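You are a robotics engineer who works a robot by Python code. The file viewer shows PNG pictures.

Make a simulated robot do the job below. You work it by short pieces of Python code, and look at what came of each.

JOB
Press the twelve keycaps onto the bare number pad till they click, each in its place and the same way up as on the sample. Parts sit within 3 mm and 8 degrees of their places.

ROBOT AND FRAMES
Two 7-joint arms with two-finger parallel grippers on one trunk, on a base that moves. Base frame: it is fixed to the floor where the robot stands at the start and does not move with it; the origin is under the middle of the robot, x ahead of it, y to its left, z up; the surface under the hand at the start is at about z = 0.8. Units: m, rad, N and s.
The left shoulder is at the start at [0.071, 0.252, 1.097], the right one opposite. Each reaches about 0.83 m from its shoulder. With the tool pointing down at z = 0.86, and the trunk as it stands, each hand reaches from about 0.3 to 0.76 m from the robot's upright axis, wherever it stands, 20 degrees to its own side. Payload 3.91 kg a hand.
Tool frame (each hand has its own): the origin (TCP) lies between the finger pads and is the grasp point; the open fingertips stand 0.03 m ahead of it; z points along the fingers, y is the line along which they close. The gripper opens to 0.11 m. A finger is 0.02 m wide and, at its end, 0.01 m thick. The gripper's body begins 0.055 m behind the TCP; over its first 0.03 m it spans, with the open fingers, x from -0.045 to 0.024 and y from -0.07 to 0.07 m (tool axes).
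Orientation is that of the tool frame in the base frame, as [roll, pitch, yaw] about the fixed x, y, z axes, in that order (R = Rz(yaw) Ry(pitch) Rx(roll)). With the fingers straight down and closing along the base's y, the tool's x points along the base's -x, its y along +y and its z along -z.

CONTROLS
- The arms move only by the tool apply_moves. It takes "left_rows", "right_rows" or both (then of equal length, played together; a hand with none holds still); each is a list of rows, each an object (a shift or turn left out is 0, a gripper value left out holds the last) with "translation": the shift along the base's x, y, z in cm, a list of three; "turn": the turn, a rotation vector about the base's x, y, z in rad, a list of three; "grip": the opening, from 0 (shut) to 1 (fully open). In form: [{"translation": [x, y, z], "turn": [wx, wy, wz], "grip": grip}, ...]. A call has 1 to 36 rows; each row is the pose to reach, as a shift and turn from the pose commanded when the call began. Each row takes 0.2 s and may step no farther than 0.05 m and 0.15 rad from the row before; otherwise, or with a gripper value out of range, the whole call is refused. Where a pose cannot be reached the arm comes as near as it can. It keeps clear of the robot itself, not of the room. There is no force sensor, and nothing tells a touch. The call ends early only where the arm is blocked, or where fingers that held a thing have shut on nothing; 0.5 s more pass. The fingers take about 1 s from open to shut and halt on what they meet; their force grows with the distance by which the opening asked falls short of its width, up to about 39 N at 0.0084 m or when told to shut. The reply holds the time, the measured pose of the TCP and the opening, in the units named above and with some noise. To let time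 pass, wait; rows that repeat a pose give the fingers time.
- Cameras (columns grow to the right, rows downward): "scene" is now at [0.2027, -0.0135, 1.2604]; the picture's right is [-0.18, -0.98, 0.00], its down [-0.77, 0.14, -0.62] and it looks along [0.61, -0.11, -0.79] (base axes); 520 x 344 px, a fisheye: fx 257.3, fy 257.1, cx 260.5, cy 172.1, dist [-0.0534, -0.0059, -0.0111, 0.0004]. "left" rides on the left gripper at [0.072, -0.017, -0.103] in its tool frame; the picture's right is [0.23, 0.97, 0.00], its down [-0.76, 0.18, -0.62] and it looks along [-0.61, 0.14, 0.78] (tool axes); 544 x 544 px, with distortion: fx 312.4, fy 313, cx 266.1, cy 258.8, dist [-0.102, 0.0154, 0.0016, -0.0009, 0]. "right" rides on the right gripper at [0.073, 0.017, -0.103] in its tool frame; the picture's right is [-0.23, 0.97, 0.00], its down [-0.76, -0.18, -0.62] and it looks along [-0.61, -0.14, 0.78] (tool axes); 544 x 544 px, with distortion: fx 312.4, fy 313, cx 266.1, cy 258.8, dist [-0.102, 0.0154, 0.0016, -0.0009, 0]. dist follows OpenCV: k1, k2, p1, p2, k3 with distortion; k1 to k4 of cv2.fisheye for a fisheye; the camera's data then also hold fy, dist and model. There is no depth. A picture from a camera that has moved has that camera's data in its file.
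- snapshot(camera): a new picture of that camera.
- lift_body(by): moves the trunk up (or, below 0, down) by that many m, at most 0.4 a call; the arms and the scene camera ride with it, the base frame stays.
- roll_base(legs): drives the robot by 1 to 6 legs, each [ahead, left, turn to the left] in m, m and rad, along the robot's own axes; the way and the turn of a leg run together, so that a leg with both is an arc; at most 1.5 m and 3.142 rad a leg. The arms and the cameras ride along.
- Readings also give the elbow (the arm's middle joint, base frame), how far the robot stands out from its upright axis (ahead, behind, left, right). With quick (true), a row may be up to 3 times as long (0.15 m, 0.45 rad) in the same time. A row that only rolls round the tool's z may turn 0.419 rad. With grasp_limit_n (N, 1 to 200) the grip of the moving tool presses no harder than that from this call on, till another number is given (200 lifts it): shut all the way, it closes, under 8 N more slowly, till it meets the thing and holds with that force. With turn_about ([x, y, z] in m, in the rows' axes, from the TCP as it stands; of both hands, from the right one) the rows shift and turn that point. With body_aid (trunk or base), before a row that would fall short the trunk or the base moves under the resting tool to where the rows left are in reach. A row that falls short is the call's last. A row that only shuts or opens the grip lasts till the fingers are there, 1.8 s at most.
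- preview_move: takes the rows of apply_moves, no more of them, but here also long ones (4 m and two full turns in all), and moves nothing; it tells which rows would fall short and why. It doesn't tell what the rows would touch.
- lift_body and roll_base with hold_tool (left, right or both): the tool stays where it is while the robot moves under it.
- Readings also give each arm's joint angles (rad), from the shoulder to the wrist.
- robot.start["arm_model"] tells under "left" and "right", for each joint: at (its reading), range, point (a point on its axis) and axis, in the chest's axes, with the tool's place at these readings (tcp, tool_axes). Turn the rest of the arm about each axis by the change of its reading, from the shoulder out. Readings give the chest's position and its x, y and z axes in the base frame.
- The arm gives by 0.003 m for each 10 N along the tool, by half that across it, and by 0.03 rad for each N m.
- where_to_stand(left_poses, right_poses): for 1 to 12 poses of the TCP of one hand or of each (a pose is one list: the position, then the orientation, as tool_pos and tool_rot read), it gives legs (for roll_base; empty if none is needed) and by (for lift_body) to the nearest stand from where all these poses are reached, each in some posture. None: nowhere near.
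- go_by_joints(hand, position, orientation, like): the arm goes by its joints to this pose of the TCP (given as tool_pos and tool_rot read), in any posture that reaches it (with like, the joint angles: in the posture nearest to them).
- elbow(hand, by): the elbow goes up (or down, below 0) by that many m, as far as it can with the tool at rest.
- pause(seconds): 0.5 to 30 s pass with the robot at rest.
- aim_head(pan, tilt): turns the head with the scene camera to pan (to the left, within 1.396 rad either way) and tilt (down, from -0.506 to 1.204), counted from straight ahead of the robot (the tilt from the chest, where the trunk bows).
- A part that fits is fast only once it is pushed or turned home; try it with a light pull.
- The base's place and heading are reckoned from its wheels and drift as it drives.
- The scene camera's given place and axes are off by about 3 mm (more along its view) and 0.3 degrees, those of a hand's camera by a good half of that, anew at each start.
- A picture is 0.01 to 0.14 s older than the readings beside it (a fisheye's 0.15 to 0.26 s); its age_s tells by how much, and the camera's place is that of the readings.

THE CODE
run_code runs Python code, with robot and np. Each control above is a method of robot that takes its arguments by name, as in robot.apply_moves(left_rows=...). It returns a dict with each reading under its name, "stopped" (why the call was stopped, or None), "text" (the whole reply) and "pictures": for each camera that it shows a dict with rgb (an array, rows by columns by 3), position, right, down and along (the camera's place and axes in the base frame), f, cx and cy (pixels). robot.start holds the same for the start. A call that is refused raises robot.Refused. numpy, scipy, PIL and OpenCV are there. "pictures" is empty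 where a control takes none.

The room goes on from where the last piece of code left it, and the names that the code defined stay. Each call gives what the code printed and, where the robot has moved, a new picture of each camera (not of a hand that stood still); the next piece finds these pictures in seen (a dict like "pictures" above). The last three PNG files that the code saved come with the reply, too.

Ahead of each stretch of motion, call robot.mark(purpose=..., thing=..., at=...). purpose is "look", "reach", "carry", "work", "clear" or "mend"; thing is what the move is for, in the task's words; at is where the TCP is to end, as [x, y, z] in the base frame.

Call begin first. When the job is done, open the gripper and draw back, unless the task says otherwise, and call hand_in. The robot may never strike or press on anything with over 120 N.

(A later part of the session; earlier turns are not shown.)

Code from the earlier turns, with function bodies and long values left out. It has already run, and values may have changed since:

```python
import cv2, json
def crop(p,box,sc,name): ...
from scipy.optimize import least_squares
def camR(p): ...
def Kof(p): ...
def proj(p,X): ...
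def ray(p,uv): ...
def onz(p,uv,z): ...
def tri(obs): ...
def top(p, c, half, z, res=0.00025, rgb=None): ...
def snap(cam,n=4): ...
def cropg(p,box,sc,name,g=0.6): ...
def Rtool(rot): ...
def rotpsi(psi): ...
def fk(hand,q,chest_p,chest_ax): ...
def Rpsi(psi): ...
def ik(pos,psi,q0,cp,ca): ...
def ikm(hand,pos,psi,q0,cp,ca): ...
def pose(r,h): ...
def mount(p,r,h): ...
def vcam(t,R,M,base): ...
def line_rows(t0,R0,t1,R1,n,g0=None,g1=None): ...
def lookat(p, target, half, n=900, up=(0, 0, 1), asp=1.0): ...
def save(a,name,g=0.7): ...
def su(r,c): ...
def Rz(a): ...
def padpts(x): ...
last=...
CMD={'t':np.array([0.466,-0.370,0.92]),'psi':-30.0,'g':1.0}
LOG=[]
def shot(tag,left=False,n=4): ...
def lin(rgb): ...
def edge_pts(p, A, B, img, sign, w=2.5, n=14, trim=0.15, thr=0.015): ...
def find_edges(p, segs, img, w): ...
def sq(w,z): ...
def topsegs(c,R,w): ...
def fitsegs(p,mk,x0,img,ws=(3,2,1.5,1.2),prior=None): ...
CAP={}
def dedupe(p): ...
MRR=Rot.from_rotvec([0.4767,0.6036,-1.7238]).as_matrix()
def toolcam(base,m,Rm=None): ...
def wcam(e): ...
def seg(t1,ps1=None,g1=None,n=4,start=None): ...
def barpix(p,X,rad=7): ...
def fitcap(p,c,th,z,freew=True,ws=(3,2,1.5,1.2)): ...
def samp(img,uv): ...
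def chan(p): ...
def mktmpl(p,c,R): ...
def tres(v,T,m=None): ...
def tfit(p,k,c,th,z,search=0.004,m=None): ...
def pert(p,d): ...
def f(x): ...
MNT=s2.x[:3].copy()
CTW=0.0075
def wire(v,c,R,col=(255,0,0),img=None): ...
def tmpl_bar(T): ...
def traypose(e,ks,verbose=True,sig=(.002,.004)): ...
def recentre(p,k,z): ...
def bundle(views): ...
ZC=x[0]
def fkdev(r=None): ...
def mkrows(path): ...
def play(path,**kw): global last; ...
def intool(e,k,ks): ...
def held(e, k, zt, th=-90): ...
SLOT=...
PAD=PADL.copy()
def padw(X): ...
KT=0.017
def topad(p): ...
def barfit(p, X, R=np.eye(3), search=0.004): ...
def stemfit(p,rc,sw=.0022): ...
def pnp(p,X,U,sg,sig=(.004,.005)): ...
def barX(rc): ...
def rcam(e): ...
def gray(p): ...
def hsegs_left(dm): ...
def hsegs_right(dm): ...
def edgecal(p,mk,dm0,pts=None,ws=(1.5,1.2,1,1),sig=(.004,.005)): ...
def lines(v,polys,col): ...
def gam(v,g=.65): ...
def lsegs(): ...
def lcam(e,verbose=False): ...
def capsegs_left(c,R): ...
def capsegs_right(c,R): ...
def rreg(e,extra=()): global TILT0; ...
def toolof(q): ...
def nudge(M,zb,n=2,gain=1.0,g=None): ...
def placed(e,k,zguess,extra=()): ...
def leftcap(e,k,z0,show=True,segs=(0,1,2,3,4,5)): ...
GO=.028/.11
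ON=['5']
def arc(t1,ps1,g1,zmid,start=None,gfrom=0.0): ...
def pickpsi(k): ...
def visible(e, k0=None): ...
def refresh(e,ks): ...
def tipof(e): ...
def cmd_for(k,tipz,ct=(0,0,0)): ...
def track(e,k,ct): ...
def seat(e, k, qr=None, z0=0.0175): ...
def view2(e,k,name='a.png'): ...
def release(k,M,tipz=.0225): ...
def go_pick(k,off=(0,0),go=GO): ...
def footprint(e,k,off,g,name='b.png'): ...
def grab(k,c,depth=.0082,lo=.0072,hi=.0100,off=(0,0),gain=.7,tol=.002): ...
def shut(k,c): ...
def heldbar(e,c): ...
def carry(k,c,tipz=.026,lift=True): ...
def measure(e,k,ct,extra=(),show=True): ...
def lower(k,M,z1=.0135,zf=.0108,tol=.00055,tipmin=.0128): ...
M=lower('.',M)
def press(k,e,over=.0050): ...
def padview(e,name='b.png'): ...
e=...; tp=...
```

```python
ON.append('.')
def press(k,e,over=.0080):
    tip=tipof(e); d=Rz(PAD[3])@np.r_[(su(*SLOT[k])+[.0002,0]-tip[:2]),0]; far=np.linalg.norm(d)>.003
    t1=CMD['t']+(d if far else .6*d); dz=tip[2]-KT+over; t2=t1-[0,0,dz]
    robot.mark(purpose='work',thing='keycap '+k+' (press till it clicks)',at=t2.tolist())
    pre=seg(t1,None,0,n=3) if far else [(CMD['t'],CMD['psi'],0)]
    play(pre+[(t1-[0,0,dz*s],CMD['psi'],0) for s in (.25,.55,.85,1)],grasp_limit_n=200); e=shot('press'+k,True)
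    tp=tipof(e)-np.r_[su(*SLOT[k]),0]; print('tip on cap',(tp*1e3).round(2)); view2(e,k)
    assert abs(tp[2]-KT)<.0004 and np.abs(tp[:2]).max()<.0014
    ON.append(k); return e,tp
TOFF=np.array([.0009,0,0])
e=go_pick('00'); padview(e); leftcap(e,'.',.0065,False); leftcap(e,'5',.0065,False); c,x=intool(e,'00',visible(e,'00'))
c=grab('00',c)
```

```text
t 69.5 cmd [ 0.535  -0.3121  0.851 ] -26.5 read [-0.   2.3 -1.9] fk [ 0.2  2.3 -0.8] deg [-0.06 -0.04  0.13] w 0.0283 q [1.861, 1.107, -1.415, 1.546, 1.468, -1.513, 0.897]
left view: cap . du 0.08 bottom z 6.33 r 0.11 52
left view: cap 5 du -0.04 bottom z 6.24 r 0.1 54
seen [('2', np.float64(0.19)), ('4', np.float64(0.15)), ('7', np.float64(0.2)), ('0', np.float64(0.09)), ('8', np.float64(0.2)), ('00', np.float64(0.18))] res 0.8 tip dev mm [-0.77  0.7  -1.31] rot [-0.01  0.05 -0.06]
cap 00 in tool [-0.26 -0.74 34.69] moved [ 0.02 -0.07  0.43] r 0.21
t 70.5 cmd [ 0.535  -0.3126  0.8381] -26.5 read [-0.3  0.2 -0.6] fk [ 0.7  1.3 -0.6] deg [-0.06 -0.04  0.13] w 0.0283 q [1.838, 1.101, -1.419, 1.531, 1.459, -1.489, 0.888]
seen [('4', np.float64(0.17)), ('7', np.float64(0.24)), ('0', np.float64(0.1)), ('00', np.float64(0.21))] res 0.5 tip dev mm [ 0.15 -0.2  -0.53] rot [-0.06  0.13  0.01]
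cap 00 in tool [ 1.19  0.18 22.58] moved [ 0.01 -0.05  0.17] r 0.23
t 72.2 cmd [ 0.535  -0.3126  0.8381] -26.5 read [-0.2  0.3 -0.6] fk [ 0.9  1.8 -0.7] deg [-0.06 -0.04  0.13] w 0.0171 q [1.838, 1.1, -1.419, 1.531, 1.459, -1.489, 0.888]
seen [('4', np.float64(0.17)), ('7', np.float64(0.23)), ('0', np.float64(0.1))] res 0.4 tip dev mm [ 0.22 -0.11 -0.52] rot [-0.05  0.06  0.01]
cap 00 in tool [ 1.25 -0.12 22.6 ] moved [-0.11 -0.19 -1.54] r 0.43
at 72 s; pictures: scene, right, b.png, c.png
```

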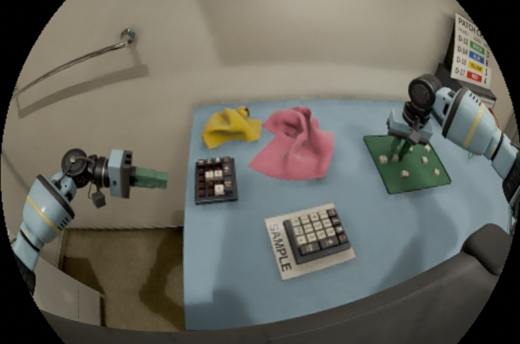

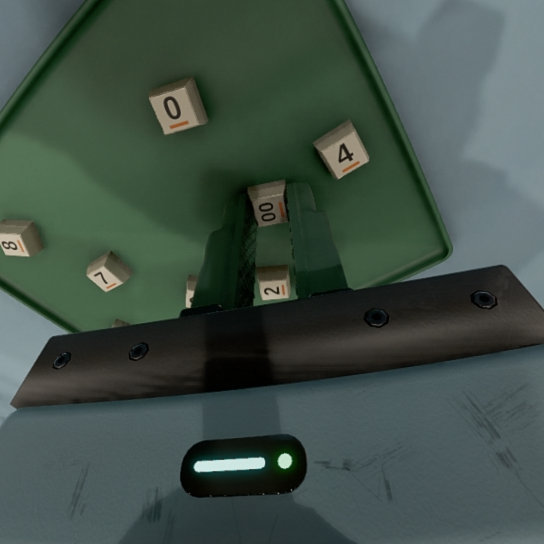

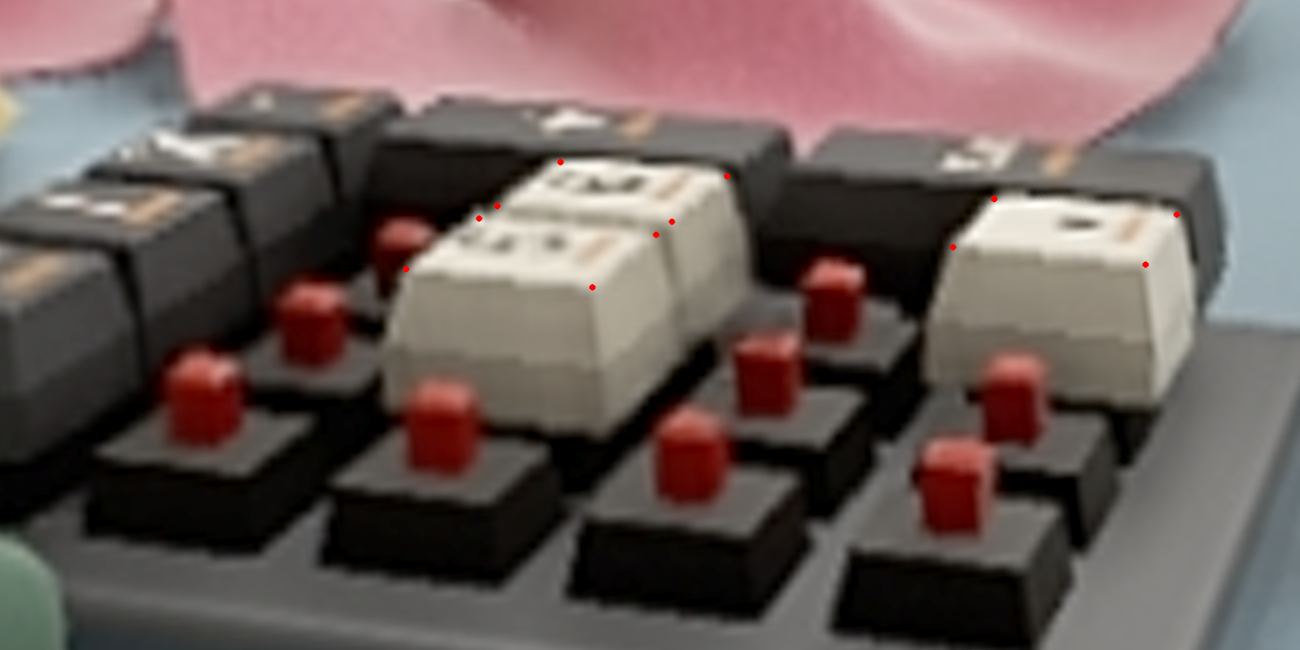

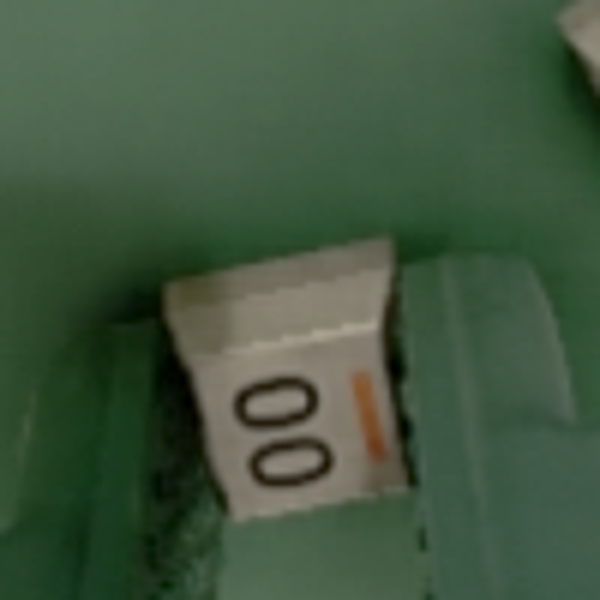

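```python
def liftcheck(k,c):
    b0=heldbar(LOG[-1],c); robot.mark(purpose='carry',thing='keycap '+k,at=cmd_for(k,.013,c).tolist())
    play([(CMD['t']+[0,0,.006],CMD['psi'],0),(CMD['t']+[0,0,.02],CMD['psi'],0)]); e=shot('lift'+k); b1=heldbar(e,c); print('bar shift',b1[0]-b0[0])
    assert np.linalg.norm(b0[0]-b1[0])<.5
liftcheck('00',c)
e,M=carry('00',c,lift=False); print({k:seat(e,k) for k in ON})
```

```text
t 73.1 cmd [ 0.535  -0.3126  0.8581] -26.5 read [-1.   0.8 -0.7] fk [0.4 1.5 0.3] deg [-0.06 -0.04  0.19] w 0.0172 q [1.866, 1.11, -1.398, 1.548, 1.47, -1.534, 0.892]
bar shift [-0.00794016  0.01995138]
t 76.9 cmd [0.5066 0.1572 0.8725] 87.4 read [ 1.   0.8 -1.7] fk [ 0.4  2.8 -2. ] deg [ 0.21 -0.33 -0.04] w 0.0172 q [1.96, 0.103, -1.503, 1.44, 1.426, -1.602, -0.194]
bars 5 res 0.11 bar [ 7.5  1.6 46. ] | left segs [-0.04, 0.0, -0.09, -0.06, 0.15, 0.16] bar res [-0.05  0.02]
cap 00 err u,v [-0.03 -0.38] bottom z 22.18 tip z 25.2 in tool [ 1.62 -0.2  22.  ] rot [ 0.52 -0.49 -0.06]
{'5': (np.float64(-0.16), np.float64(0.16), True), '6': (np.float64(-0.02), np.float64(0.05), True), '.': (np.float64(0.01), np.float64(0.04), True)}
at 77 s; pictures: scene, right, b.png
```

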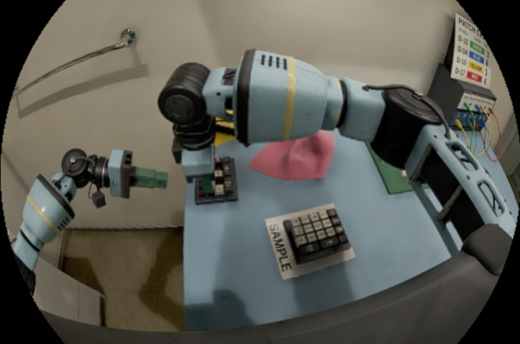

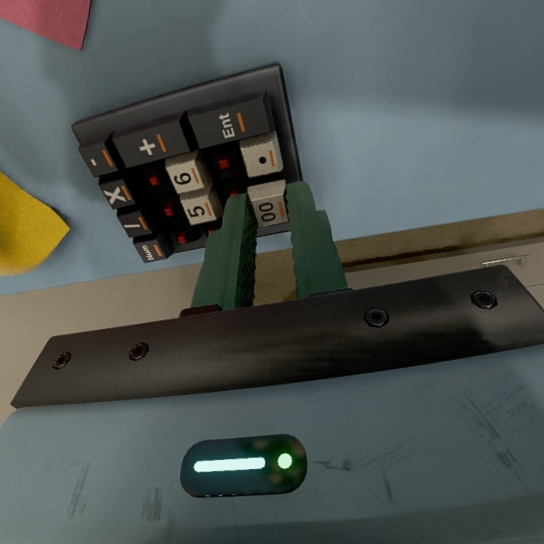

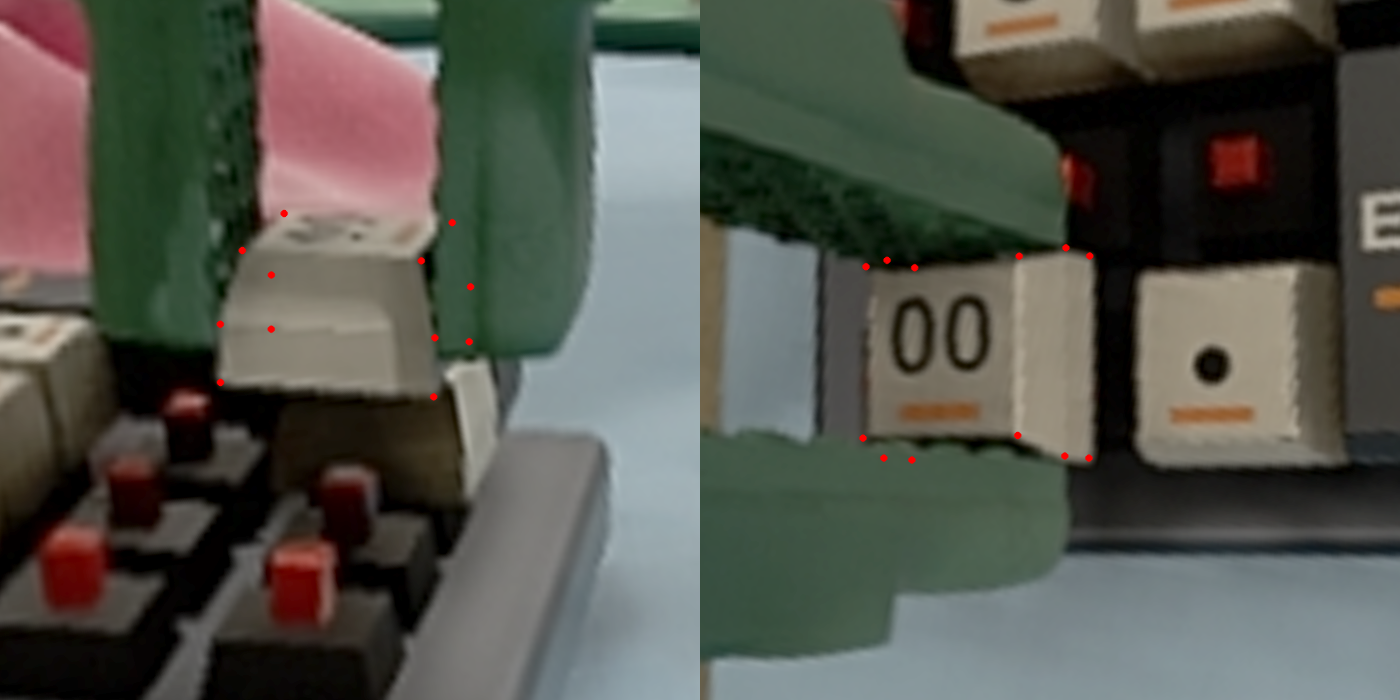

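```python
FF=np.array([-.0004,-.0006])
def lower(k,M,z1=.0135,zf=.0108,tol=.00055,tipmin=.0130):
    ct=M['ct']; play(nudge(dict(M,err=M['err']+FF),z1,3,gain=.7)); e=shot('low'+k); M=track(e,k,ct)
    for i in range(3):
        if np.abs(M['err']).max()<tol: break
        play(nudge(M,max(M['bot']-.0006,z1-.001),1,gain=.8)); e=shot('low'+k); M=track(e,k,ct)
    assert np.abs(M['err']).max()<tol and M['slip']<.5
    zf=max(zf,tipmin-(M['tip'][2]-M['bot']))
    play(nudge(M,zf,2,gain=.5)); e=shot('on'+k); M=track(e,k,ct)
    assert np.abs(M['err']).max()<.0008 and M['slip']<.5
    return M
M=lower('00',M); e,s=release('00',M)
if s[2] and s[0]<2.2 and abs(s[1])<.6: e,tp=press('00',e)
```

```text
t 77.7 cmd [0.5069 0.1578 0.8638] 87.5 read [ 0.7  1.4 -0.9] fk [ 0.2  2.2 -1.9] deg [ 0.27 -0.39 -0.1 ] w 0.0172 q [1.946, 0.103, -1.51, 1.436, 1.414, -1.59, -0.195]
cap 00 err u,v [ 0.27 -0.15] bottom 13.85 tip 16.87 slip px [0.06 0.06] rot [ 0.54 -0.54 -0.17] bars 5 0.08
t 78.4 cmd [0.5068 0.1579 0.8608] 87.5 read [-0.9  0.9  0. ] fk [ 0.7  2.  -0.5] deg [ 0.21 -0.33 -0.27] w 0.0172 q [1.943, 0.103, -1.511, 1.435, 1.41, -1.588, -0.195]
cap 00 err u,v [ 0.22 -0.14] bottom 11.31 tip 14.33 slip px [0.04 0.03] rot [ 0.56 -0.48 -0.18] bars 5 0.13
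t 79.7 cmd [0.5068 0.1579 0.8689] 87.5 read [-1.   1.1 -2.1] fk [-0.   2.2 -1. ] deg [-0.06  0.04 -0.21] w 0.0223 q [1.969, 0.101, -1.522, 1.433, 1.442, -1.588, -0.194]
rests above home by, du, ok (np.float64(1.25), np.float64(0.2), True)
t 81.3 cmd [0.5073 0.1569 0.8563] 87.5 read [-0.5  2.1  8. ] fk [0.6 2.8 5.7] deg [ 0.16 -0.33 -0.27] w 0.0 q [1.958, 0.101, -1.525, 1.429, 1.429, -1.581, -0.195]
tip on cap [ 0.12  0.83 16.66]
at 81 s; pictures: scene, right, a.png
```

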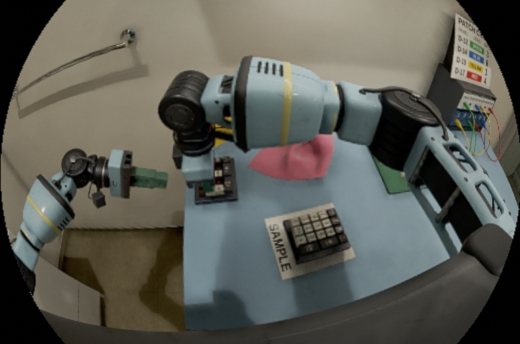

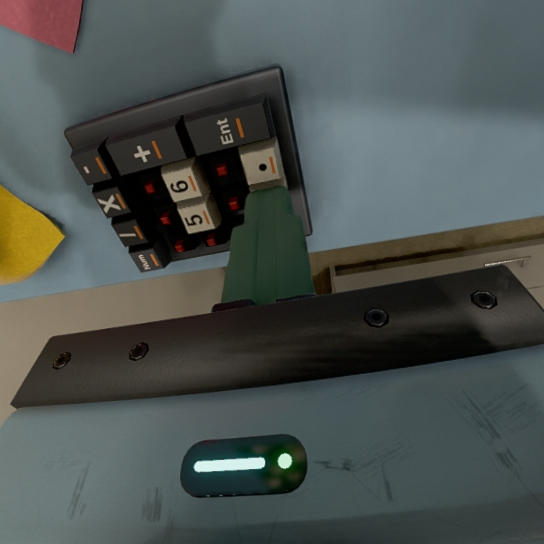

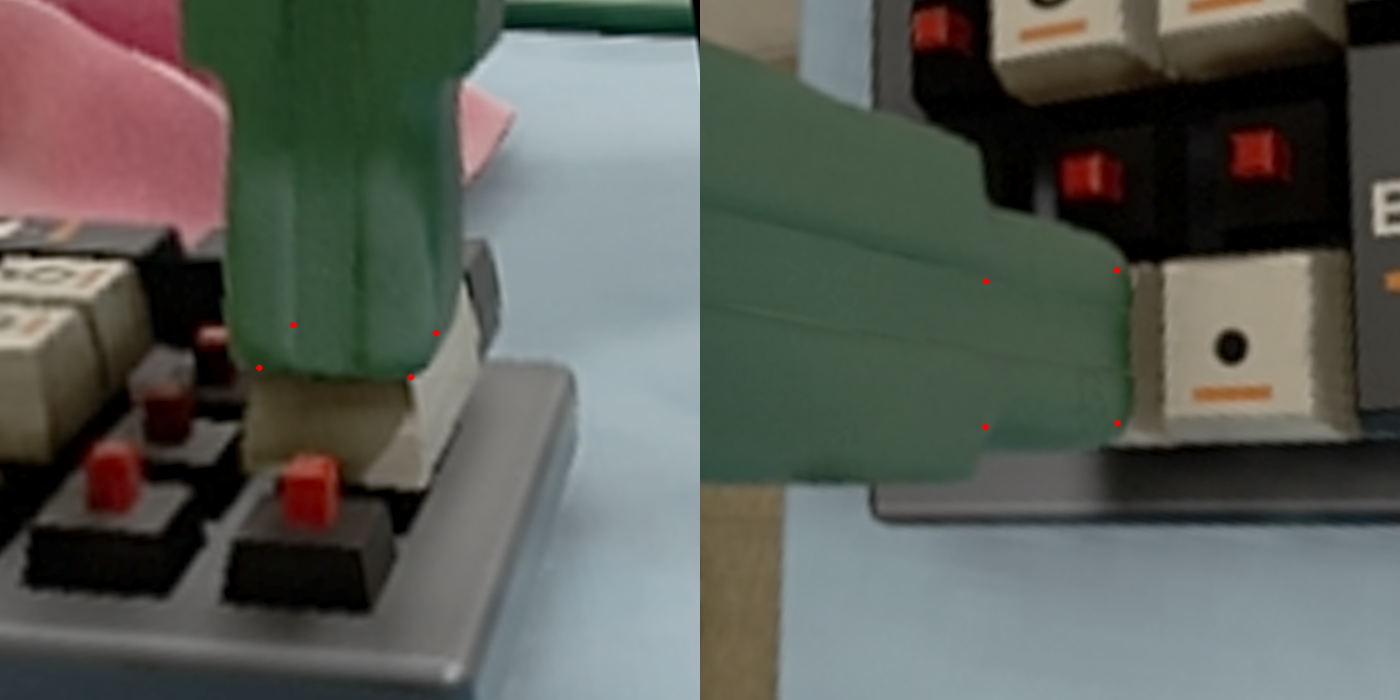

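```python
def go_pick(k,off=(0,0),go=GO,rise=(.013,.026)):
    ps=pickpsi(k); tgt=np.r_[CAP[k][:2],ZC+.03+.007]+TOFF-Rpsi(ps)@np.r_[off,0]
    up=[(CMD['t']+[0,0,h],CMD['psi'],CMD['g']) for h in rise]
    pth=up+arc(tgt,ps,go,.925,start=up[-1])
    pv=robot.preview_move(right_rows=mkrows(pth))
    assert 'every row' in pv['text'],pv['text']
    robot.mark(purpose='reach',thing='keycap '+k,at=(tgt-[0,0,.0145]).tolist())
    play(pth); return shot('pre'+k,True)
TOFF=np.array([.0005,0,0])
e=go_pick('0'); padview(e); leftcap(e,'00',.0065,False); print(visible(e,'0')); c,x=intool(e,'0',visible(e,'0'))
```

```text
t 87.8 cmd [ 0.4764 -0.3126  0.852 ] -116.1 read [ 1.2  1.7 -1.7] fk [ 0.7  2.3 -0.8] deg [ 0.04 -0.05  0.18] w 0.0282 q [1.772, 1.267, -1.344, 1.791, 1.461, -1.51, 2.539]
left view: cap 00 du -0.01 bottom z 6.39 r 0.11 56
['2', '4', '9', '0']
seen [('2', np.float64(0.28)), ('4', np.float64(0.22)), ('9', np.float64(0.3)), ('0', np.float64(0.16))] res 1.8 tip dev mm [ 0.36  0.81 -0.55] rot [ 0.06  0.27 -0.03]
cap 0 in tool [-1.02 -0.51 36.45] moved [-0.08  0.12  1.02] r 0.16
at 88 s; pictures: scene, right, b.png
```

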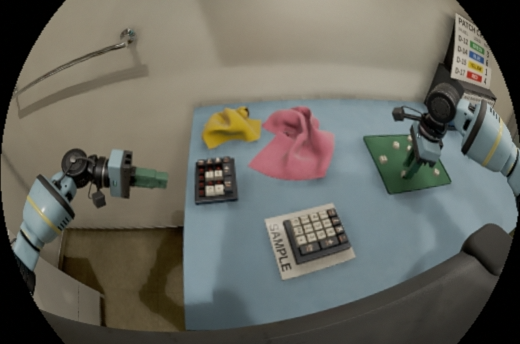

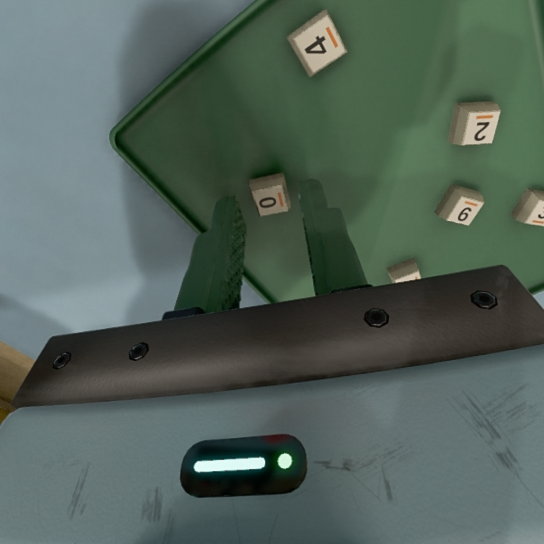

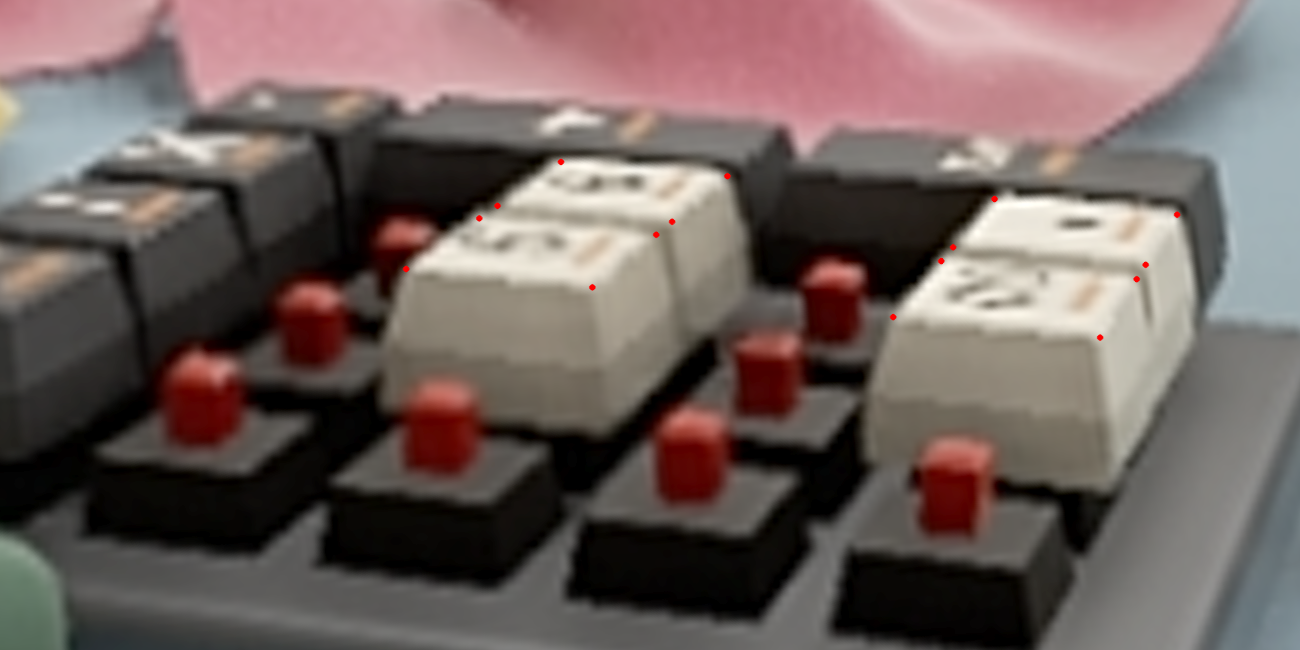

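```python
def traypose(e,ks,verbose=True):
    Rr=Rtool(e['read']['right_tool_rot']); p=vcam(e['t']-[0,0,.0309]-Rr@[0,0,.03],Rr,(MNT,MRR),e['p']); O=[]
    for k in ks:
        uv=proj(p,np.r_[CAP[k][:2],ZC])
        if not(20<uv[0]<524 and 20<uv[1]<300): continue
        x,r=tfit(p,k,CAP[k],CAP[k][2],ZC,0.004)
        if r<0.48: O.append((k,proj(p,np.r_[x[:2],ZC]),r))
    X=np.array([np.r_[CAP[k][:2],ZC] for k,_,_ in O]); U=np.array([u for _,u,_ in O]); tip0=e['t']-[0,0,.0309]
    def f(d):
        q=pert(p,d); t,R=toolof(q); return np.r_[((proj(q,X)-U)/0.15).ravel(),(t+R@[0,0,.03]-tip0)/[.0015,.0015,.0006],d[3:]/.003]
    so=least_squares(f,np.zeros(6),x_scale=1e-3,loss='soft_l1')
    q=pert(p,so.x); t,R=toolof(q)
    if verbose: print('seen',[k for k,_,r in O],'res',np.abs(so.fun[:-6]).max().round(1),'tip dev mm',((t+R@[0,0,.03]-e['t']+[0,0,.03])*1e3).round(2),'rot',np.degrees(so.x[3:]).round(2))
    return q,t,R
c=grab('0',c,depth=.0085,gain=.4)
if c is not None and last['right_gripper_width']>.0168:
    e,M=carry('0',c); print({k:seat(e,k) for k in ON})
```

```text
t 88.8 cmd [ 0.476  -0.3129  0.837 ] -116.1 read [-0.8  1.   0.9] fk [ 0.3  2.2 -1.6] deg [-0.01 -0.03  0.3 ] w 0.0282 q [1.765, 1.265, -1.382, 1.784, 1.449, -1.466, 2.539]
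seen ['2', '4', '9', '0'] res 1.3 tip dev mm [-0.31  0.63  0.3 ] rot [ 0.03  0.21 -0.22]
cap 0 in tool [-0.18  0.21 22.35] moved [-0.04  0.1   0.81] r 0.19
t 89.9 cmd [ 0.476  -0.3129  0.837 ] -116.1 read [-0.8  1.   0.9] fk [-0.   2.3 -2.1] deg [ 0.09 -0.21  0.07] w 0.0171 q [1.763, 1.265, -1.381, 1.784, 1.449, -1.466, 2.541]
seen ['2', '4', '9'] res 1.0 tip dev mm [-0.13  0.75 -0.39] rot [-0.13  0.01 -0.16]
cap 0 in tool [ 0.18 -0.08 21.66] moved [-0.01  0.68 -0.47] r 0.32
t 96.4 cmd [0.5073 0.1751 0.8725] 87.4 read [-1.2  2.9 -2. ] fk [-0.4  3.  -1.1] deg [ 0.46  0.01 -0.15] w 0.0171 q [1.969, 0.051, -1.511, 1.384, 1.438, -1.592, -0.197]
bars 5 res 0.09 bar [ 7.6  1.7 45. ] | left segs [-0.3, -0.01, -0.21, 0.12, 0.02, 0.35] bar res [-0.05  0.02]
cap 0 err u,v [-0.93  0.1 ] bottom z 22.25 tip z 25.27 in tool [-0.04 -0.24 22.02] rot [ 0.77 -0.13 -0.05]
{'5': (np.float64(0.03), np.float64(0.06), True), '6': (np.float64(-0.3), np.float64(0.15), True), '.': (np.float64(-0.12), np.float64(0.04), True), '00': (np.float64(0.07), np.float64(0.02), True)}
at 96 s; pictures: scene, right, c.png, b.png
```

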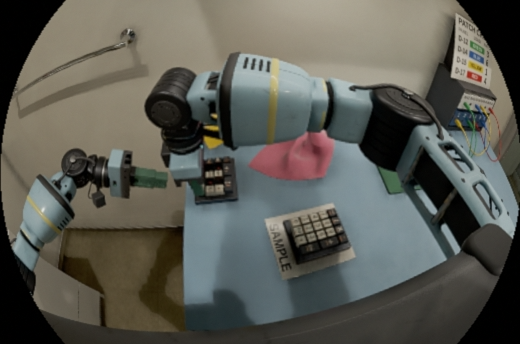

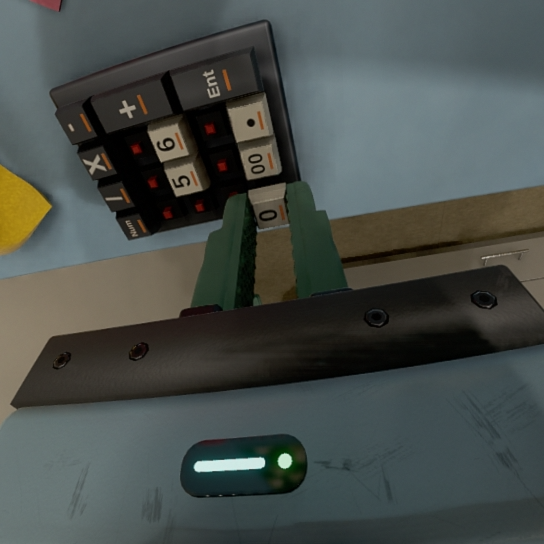

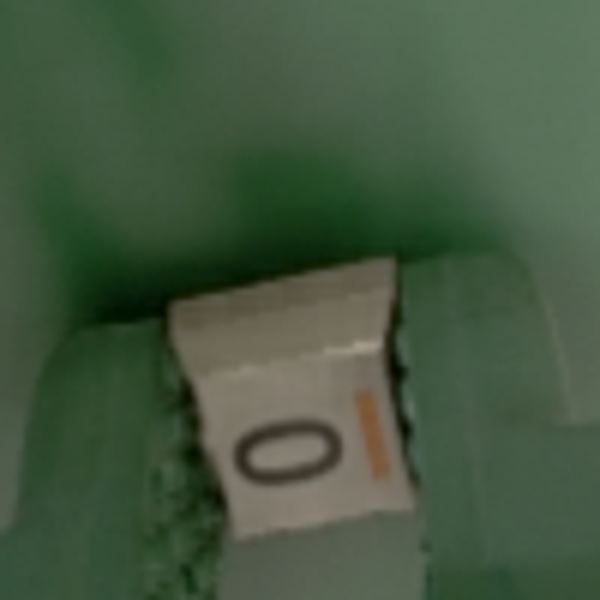

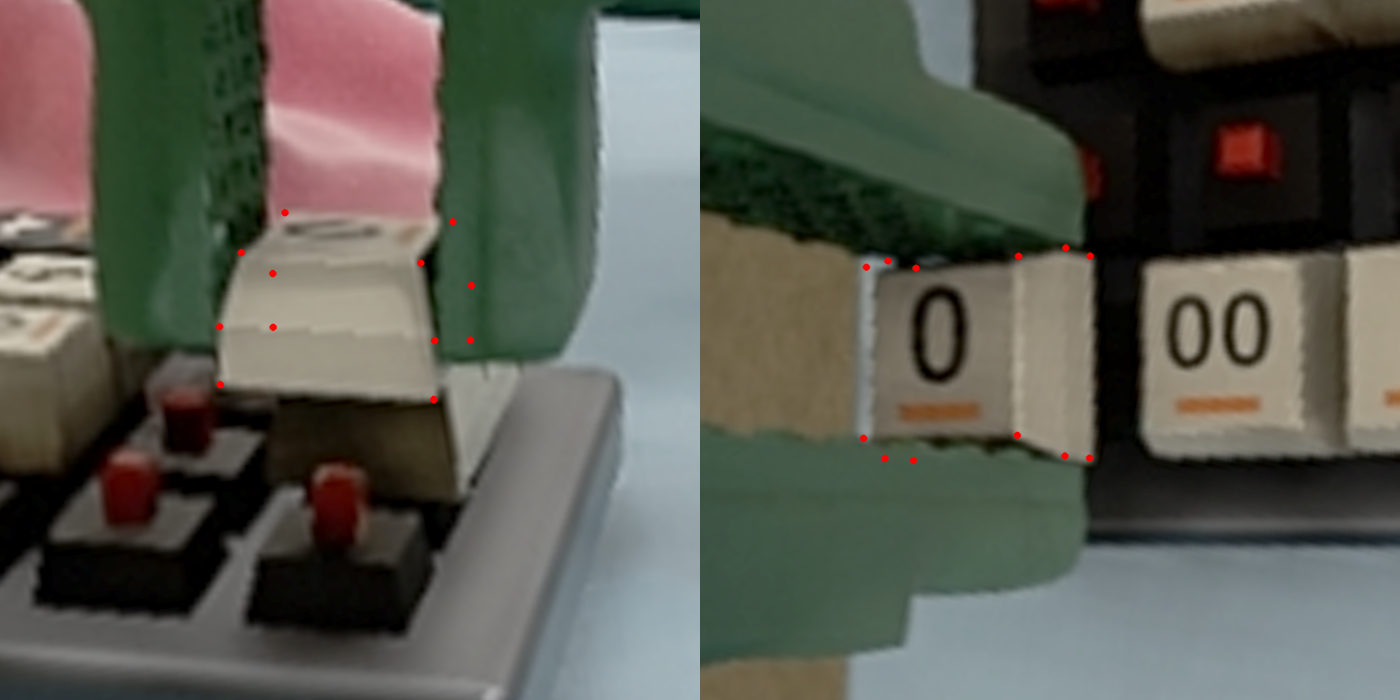

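```python
FF=np.array([0,-.0005])
M=lower('0',M); e,s=release('0',M); leftcap(e,'0',.0075,False)
if s[2] and s[0]<2.2 and abs(s[1])<.6:
    try: e,tp=press('0',e,over=.0065)
    finally: leftcap(LOG[-1],'0',.0065,False)
```

```text
t 97.3 cmd [0.508  0.1753 0.8638] 87.5 read [-1.9  1.1 -0.7] fk [-0.6  1.5 -1. ] deg [-0.05  0.09 -0.15] w 0.0171 q [1.958, 0.047, -1.522, 1.374, 1.428, -1.588, -0.201]
cap 0 err u,v [-0.5 -0.7] bottom 13.66 tip 16.68 slip px [0.06 0.02] rot [ 0.18 -0.07 -0.13] bars 5 0.13
t 97.8 cmd [0.5084 0.1759 0.8632] 87.5 read [ 0.5  0.5 -0.8] fk [ 0.   1.6 -0.6] deg [-0.05  0.09 -0.27] w 0.0171 q [1.958, 0.044, -1.522, 1.367, 1.428, -1.587, -0.204]
cap 0 err u,v [0.66 0.19] bottom 13.54 tip 16.56 slip px [0.07 0.08] rot [ 0.2  -0.07 -0.18] bars 5 0.11
t 98.2 cmd [0.5079 0.1757 0.8626] 87.5 read [ 0.8  1.3 -0.9] fk [-0.1  2.  -0.3] deg [-0.05  0.09 -0.15] w 0.0171 q [1.957, 0.044, -1.522, 1.37, 1.426, -1.587, -0.201]
cap 0 err u,v [-0.48  0.51] bottom 12.66 tip 15.68 slip px [0.08 0.1 ] rot [ 0.21 -0.08 -0.1 ] bars 5 0.12
t 98.9 cmd [0.5081 0.1755 0.8607] 87.5 read [-2.5 -0.4 -0.7] fk [-1.2  1.3 -0.7] deg [-0.05  0.09 -0.15] w 0.0171 q [1.953, 0.047, -1.524, 1.374, 1.424, -1.585, -0.201]
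cap 0 err u,v [-0.49 -0.59] bottom 11.21 tip 14.23 slip px [0.06 0.09] rot [ 0.21 -0.07 -0.14] bars 5 0.11
t 100.1 cmd [0.5081 0.1755 0.869 ] 87.5 read [-1.8  0.7  0.3] fk [-1.4  2.5 -0.4] deg [-0.05  0.09 -0.15] w 0.0221 q [1.963, 0.045, -1.511, 1.375, 1.433, -1.599, -0.199]
rests above home by, du, ok (np.float64(1.34), np.float64(-0.15), True)
left view: cap 0 du -0.23 bottom z 7.51 r 0.1 79
t 101.6 cmd [0.5087 0.1755 0.8566] 87.5 read [-1.5  1.8  6.3] fk [-0.   2.   5.4] deg [ 0.05 -0.21 -0.15] w 0.0 q [1.953, 0.044, -1.517, 1.367, 1.421, -1.59, -0.204]
tip on cap [ 0.13  0.05 16.94]
left view: cap 0 du -0.02 bottom z 6.25 r 0.12 43
at 102 s; pictures: scene, right, a.png
```

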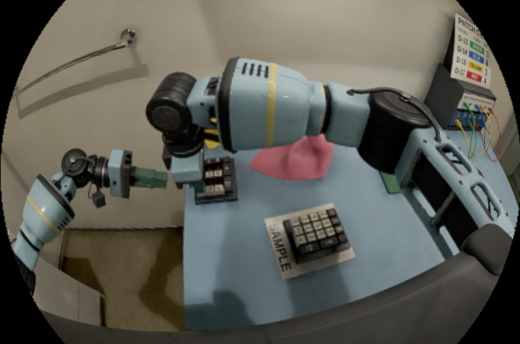

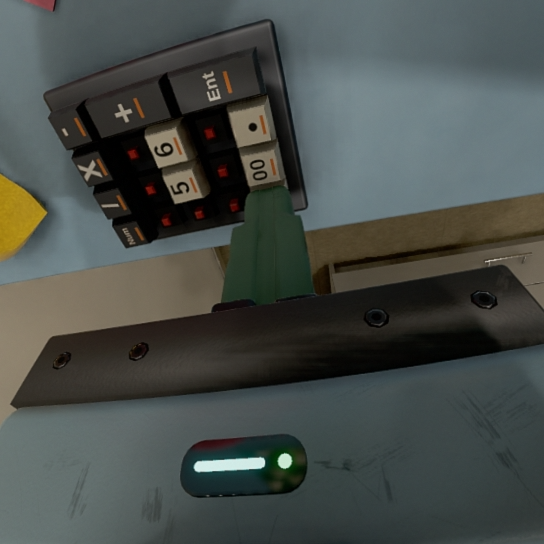

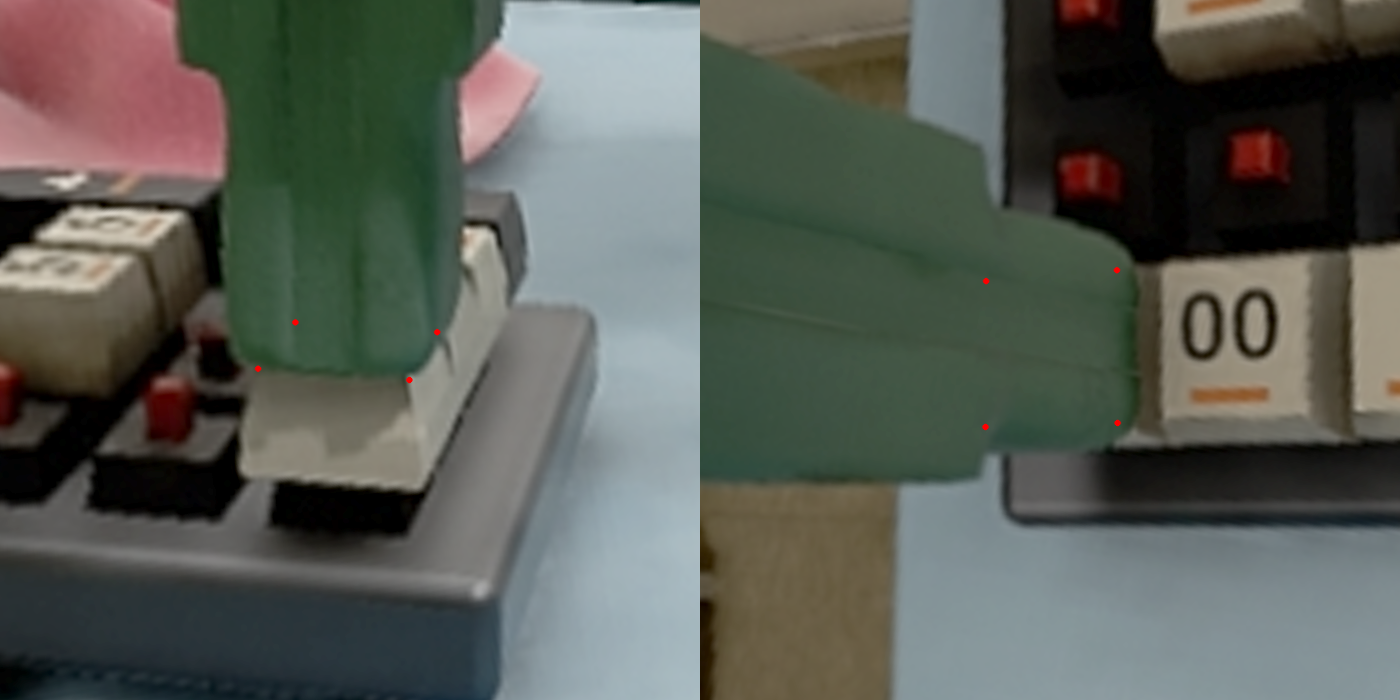

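```python
ctp=(.0137,0,0); g=.024/.11
pa=cmd_for('0',.021,(.003,0,0)); pb=cmd_for('0',.021,(.011,0,0)); pc=cmd_for('0',.0165,ctp); pd=cmd_for('0',.0085,ctp)
sh=np.array([.0008,0,0]); ps=CMD['psi']
robot.mark(purpose='work',thing='keycap 0 (check the fit with a light pull)',at=(pd+sh).tolist())
play([(CMD['t']+[0,0,.009],ps,0),(pa+sh,ps,g),(pb+sh,ps,g),(pc+sh,ps,g)])
e=shot('strad0',True); tp=tipof(e)-np.r_[su(3,0),0]; print(tp*1e3)
if tp[1]>.013 and abs(tp[0])<.001:
    play(seg(CMD['t']+[0,0,.0085-tp[2]],n=2)); e=shot('strad0b',True); tp=tipof(e)-np.r_[su(3,0),0]; print(tp*1e3)
    play([(CMD['t'],ps,0.010/.11)],grasp_limit_n=2); e=shot('hold0',True); tp=tipof(e)-np.r_[su(3,0),0]; print(tp*1e3); lcam(e,True); print(seat(e,'0'))
view2(e,'0')
```

```text
t 102.8 cmd [0.5087 0.1886 0.863 ] 87.5 read [-0.5  0.7 -0.2] fk [0.6 1.7 0.1] deg [ 0.05 -0.21 -0.27] w 0.0239 q [1.953, 0.005, -1.513, 1.326, 1.415, -1.592, -0.206]
[ 0.19087799 12.91440548 16.95698943]
at 103 s; pictures: scene, right, a.png
```

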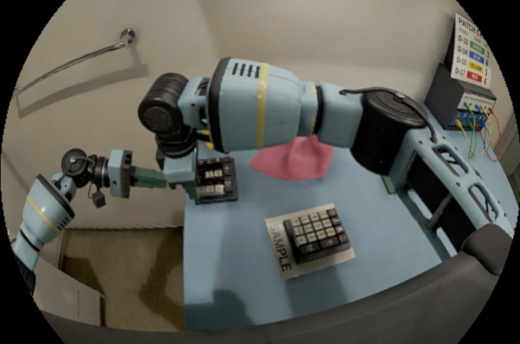

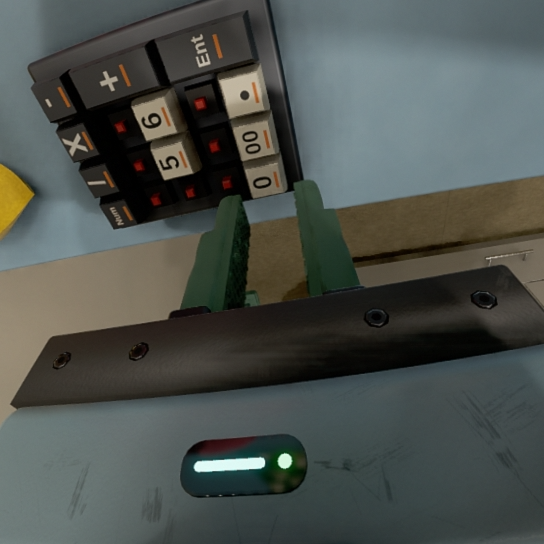

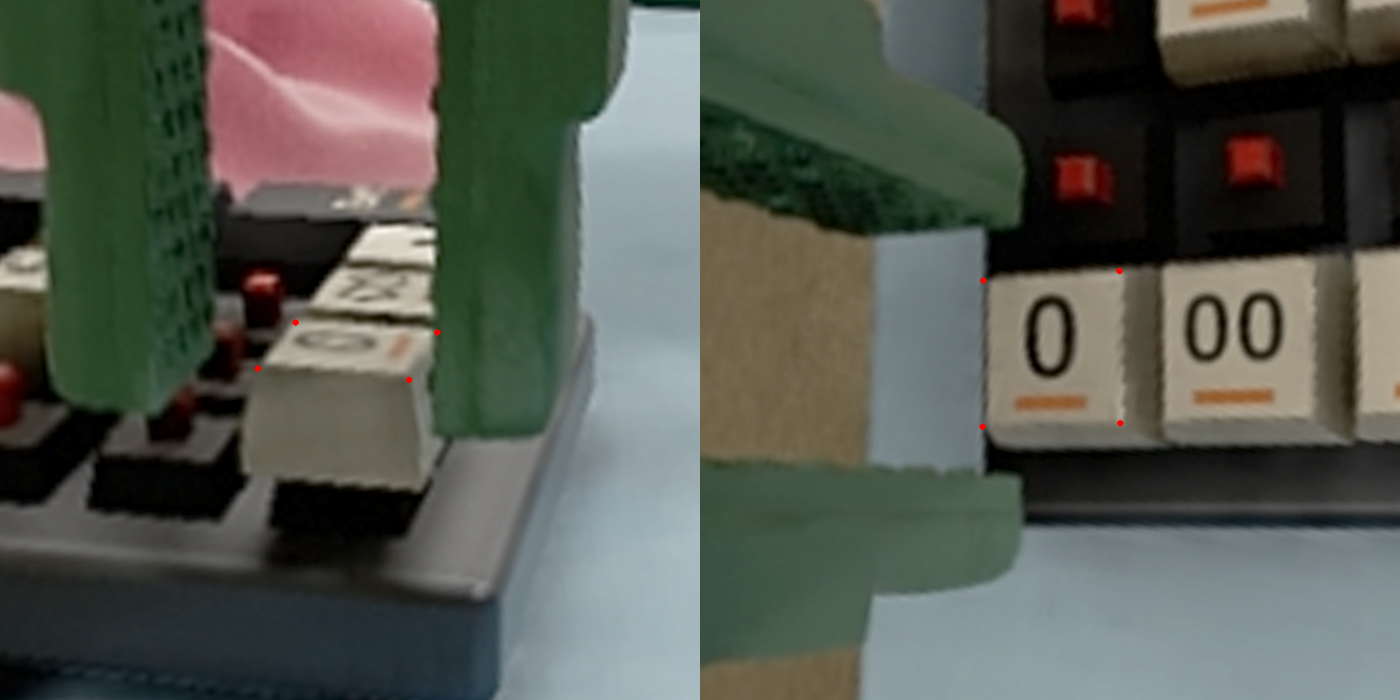

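```python
play(seg(CMD['t']+[0,.0009,.0080-tp[2]],n=2)); e=shot('strad0b',True); tp=tipof(e)-np.r_[su(3,0),0]; print(tp*1e3); lcam(e,True)
play([(CMD['t'],ps,0.013/.11)],grasp_limit_n=3); e=shot('hold0',True); tp=tipof(e)-np.r_[su(3,0),0]; print(tp*1e3); lcam(e,True); print(seat(e,'0')); view2(e,'0','b.png')
play(seg(CMD['t']+[0,0,.002],n=2)); e=shot('pull0',True); tp=tipof(e)-np.r_[su(3,0),0]; print(tp*1e3); lcam(e,True); print(seat(e,'0')); view2(e,'0')
```

```text
t 103.4 cmd [0.5087 0.1895 0.854 ] 87.5 read [-0.2  1.2 -0.4] fk [-0.6  2.7 -1.5] deg [ 0.05 -0.21 -0.15] w 0.0239 q [1.951, 0.0, -1.543, 1.318, 1.422, -1.562, -0.206]
[-0.38950968 14.38304531  7.47333694]
left cam shift [-0.05  0.63  0.49  0.1   6.71  0.13]
t 104.2 cmd [0.5087 0.1895 0.854 ] 87.5 read [-0.1  1.3 -0.5] fk [-0.4  2.6 -1.5] deg [ 0.05 -0.21 -0.15] w 0.0177 q [1.951, 0.0, -1.543, 1.318, 1.421, -1.562, -0.206]
[-0.1166239  14.38696618  7.38016247]
left cam shift [-1.09  0.02 -0.05  0.    0.43  3.86]
(np.float64(-0.12), np.float64(0.03), True)
t 104.9 cmd [0.5087 0.1895 0.856 ] 87.5 read [-0.5  1.2 -1.5] fk [ 0.3  1.9 -2. ] deg [ 0.05 -0.21 -0.15] w 0.0177 q [1.953, 0.002, -1.541, 1.319, 1.422, -1.564, -0.206]
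[-0.14909598 14.36579759  8.8201166 ]
left cam shift [-0.54  0.31  0.34  0.07  3.89  2.03]
(np.float64(-0.2), np.float64(0.06), True)
at 105 s; pictures: scene, right, b.png, a.png
```

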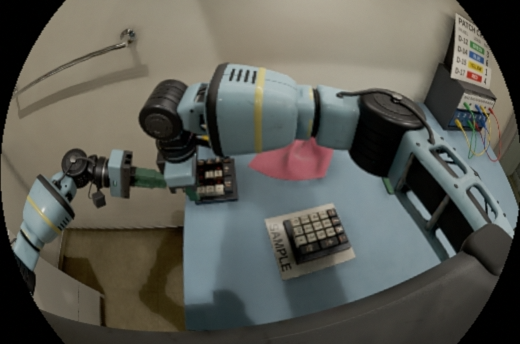

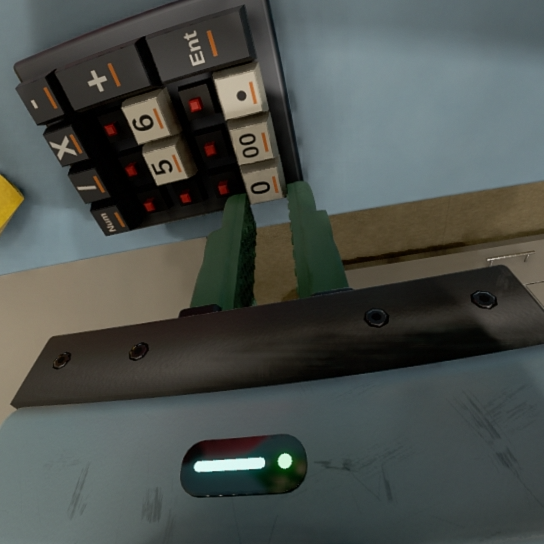

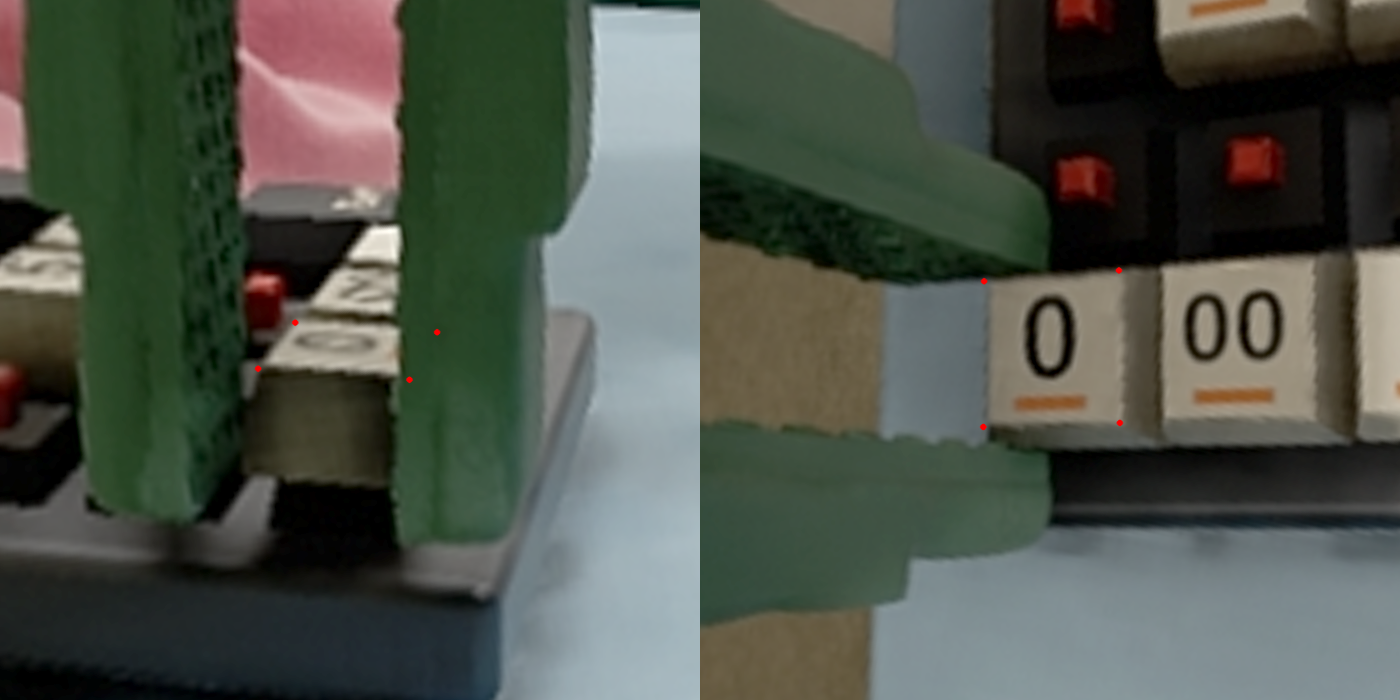

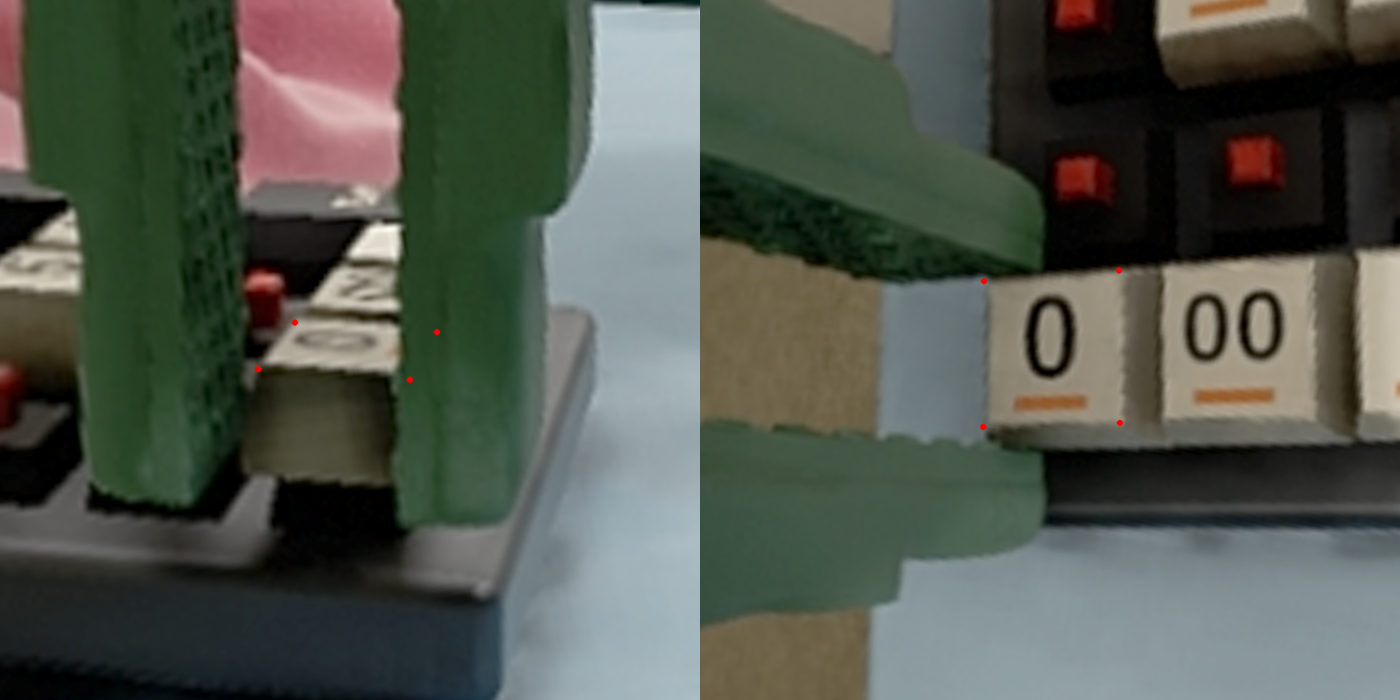

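```python
robot.mark(purpose='clear',thing='keycap 0',at=(CMD['t']+[0,0,.026]).tolist())
play([(CMD['t'],CMD['psi'],.024/.11)],grasp_limit_n=200)
e=go_pick('4',rise=(.010,.026)); padview(e); leftcap(e,'0',.0065,False); lcam(e,True); c,x=intool(e,'4',visible(e,'4'))
c=grab('4',c,depth=.0085,gain=.4)
```

```text
t 105.5 cmd [0.5087 0.1895 0.856 ] 87.5 read [-0.4  1.2 -1.3] fk [ 0.4  2.3 -1.4] deg [ 0.05 -0.21 -0.15] w 0.0235 q [1.953, 0.002, -1.539, 1.319, 1.422, -1.564, -0.206]
t 111.3 cmd [ 0.534  -0.2715  0.852 ] -95.3 read [-0.5 -0.4 -1.5] fk [-1.3  1.1 -2.5] deg [ 0.05 -0.04 -0.32] w 0.0275 q [1.813, 1.061, -1.353, 1.618, 1.433, -1.55, 2.211]
left view: cap 0 du 0.01 bottom z 6.26 r 0.1 58
left cam shift [-0.63  0.11 -0.01  0.18  2.09  2.52]
seen ['4'] res 0.0 tip dev mm [-1.27 -0.83 -0.82] rot [-0.  0.  0.]
cap 4 in tool [ 0.89  0.68 36.18] moved [0.   0.   0.79] r 0.24
t 112.2 cmd [ 0.5343 -0.2712  0.8373] -95.3 read [-1.4 -0.3 -2. ] fk [-0.2  1.7 -2.5] deg [-0.06 -0.03 -0.26] w 0.0275 q [1.787, 1.051, -1.358, 1.604, 1.417, -1.522, 2.208]
seen ['4'] res 0.0 tip dev mm [-0.4  -0.19 -0.87] rot [ 0. -0.  0.]
cap 4 in tool [-0.19 -0.38 21.45] moved [0.   0.   1.13] r 0.3
t 113.4 cmd [ 0.5343 -0.2712  0.8373] -95.3 read [-1.3 -0.2 -1.6] fk [ 0.   1.4 -1.6] deg [-0.06 -0.03 -0.26] w 0.0171 q [1.789, 1.051, -1.358, 1.604, 1.417, -1.524, 2.21]
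at 113 s; pictures: scene, right, b.png, c.png
```

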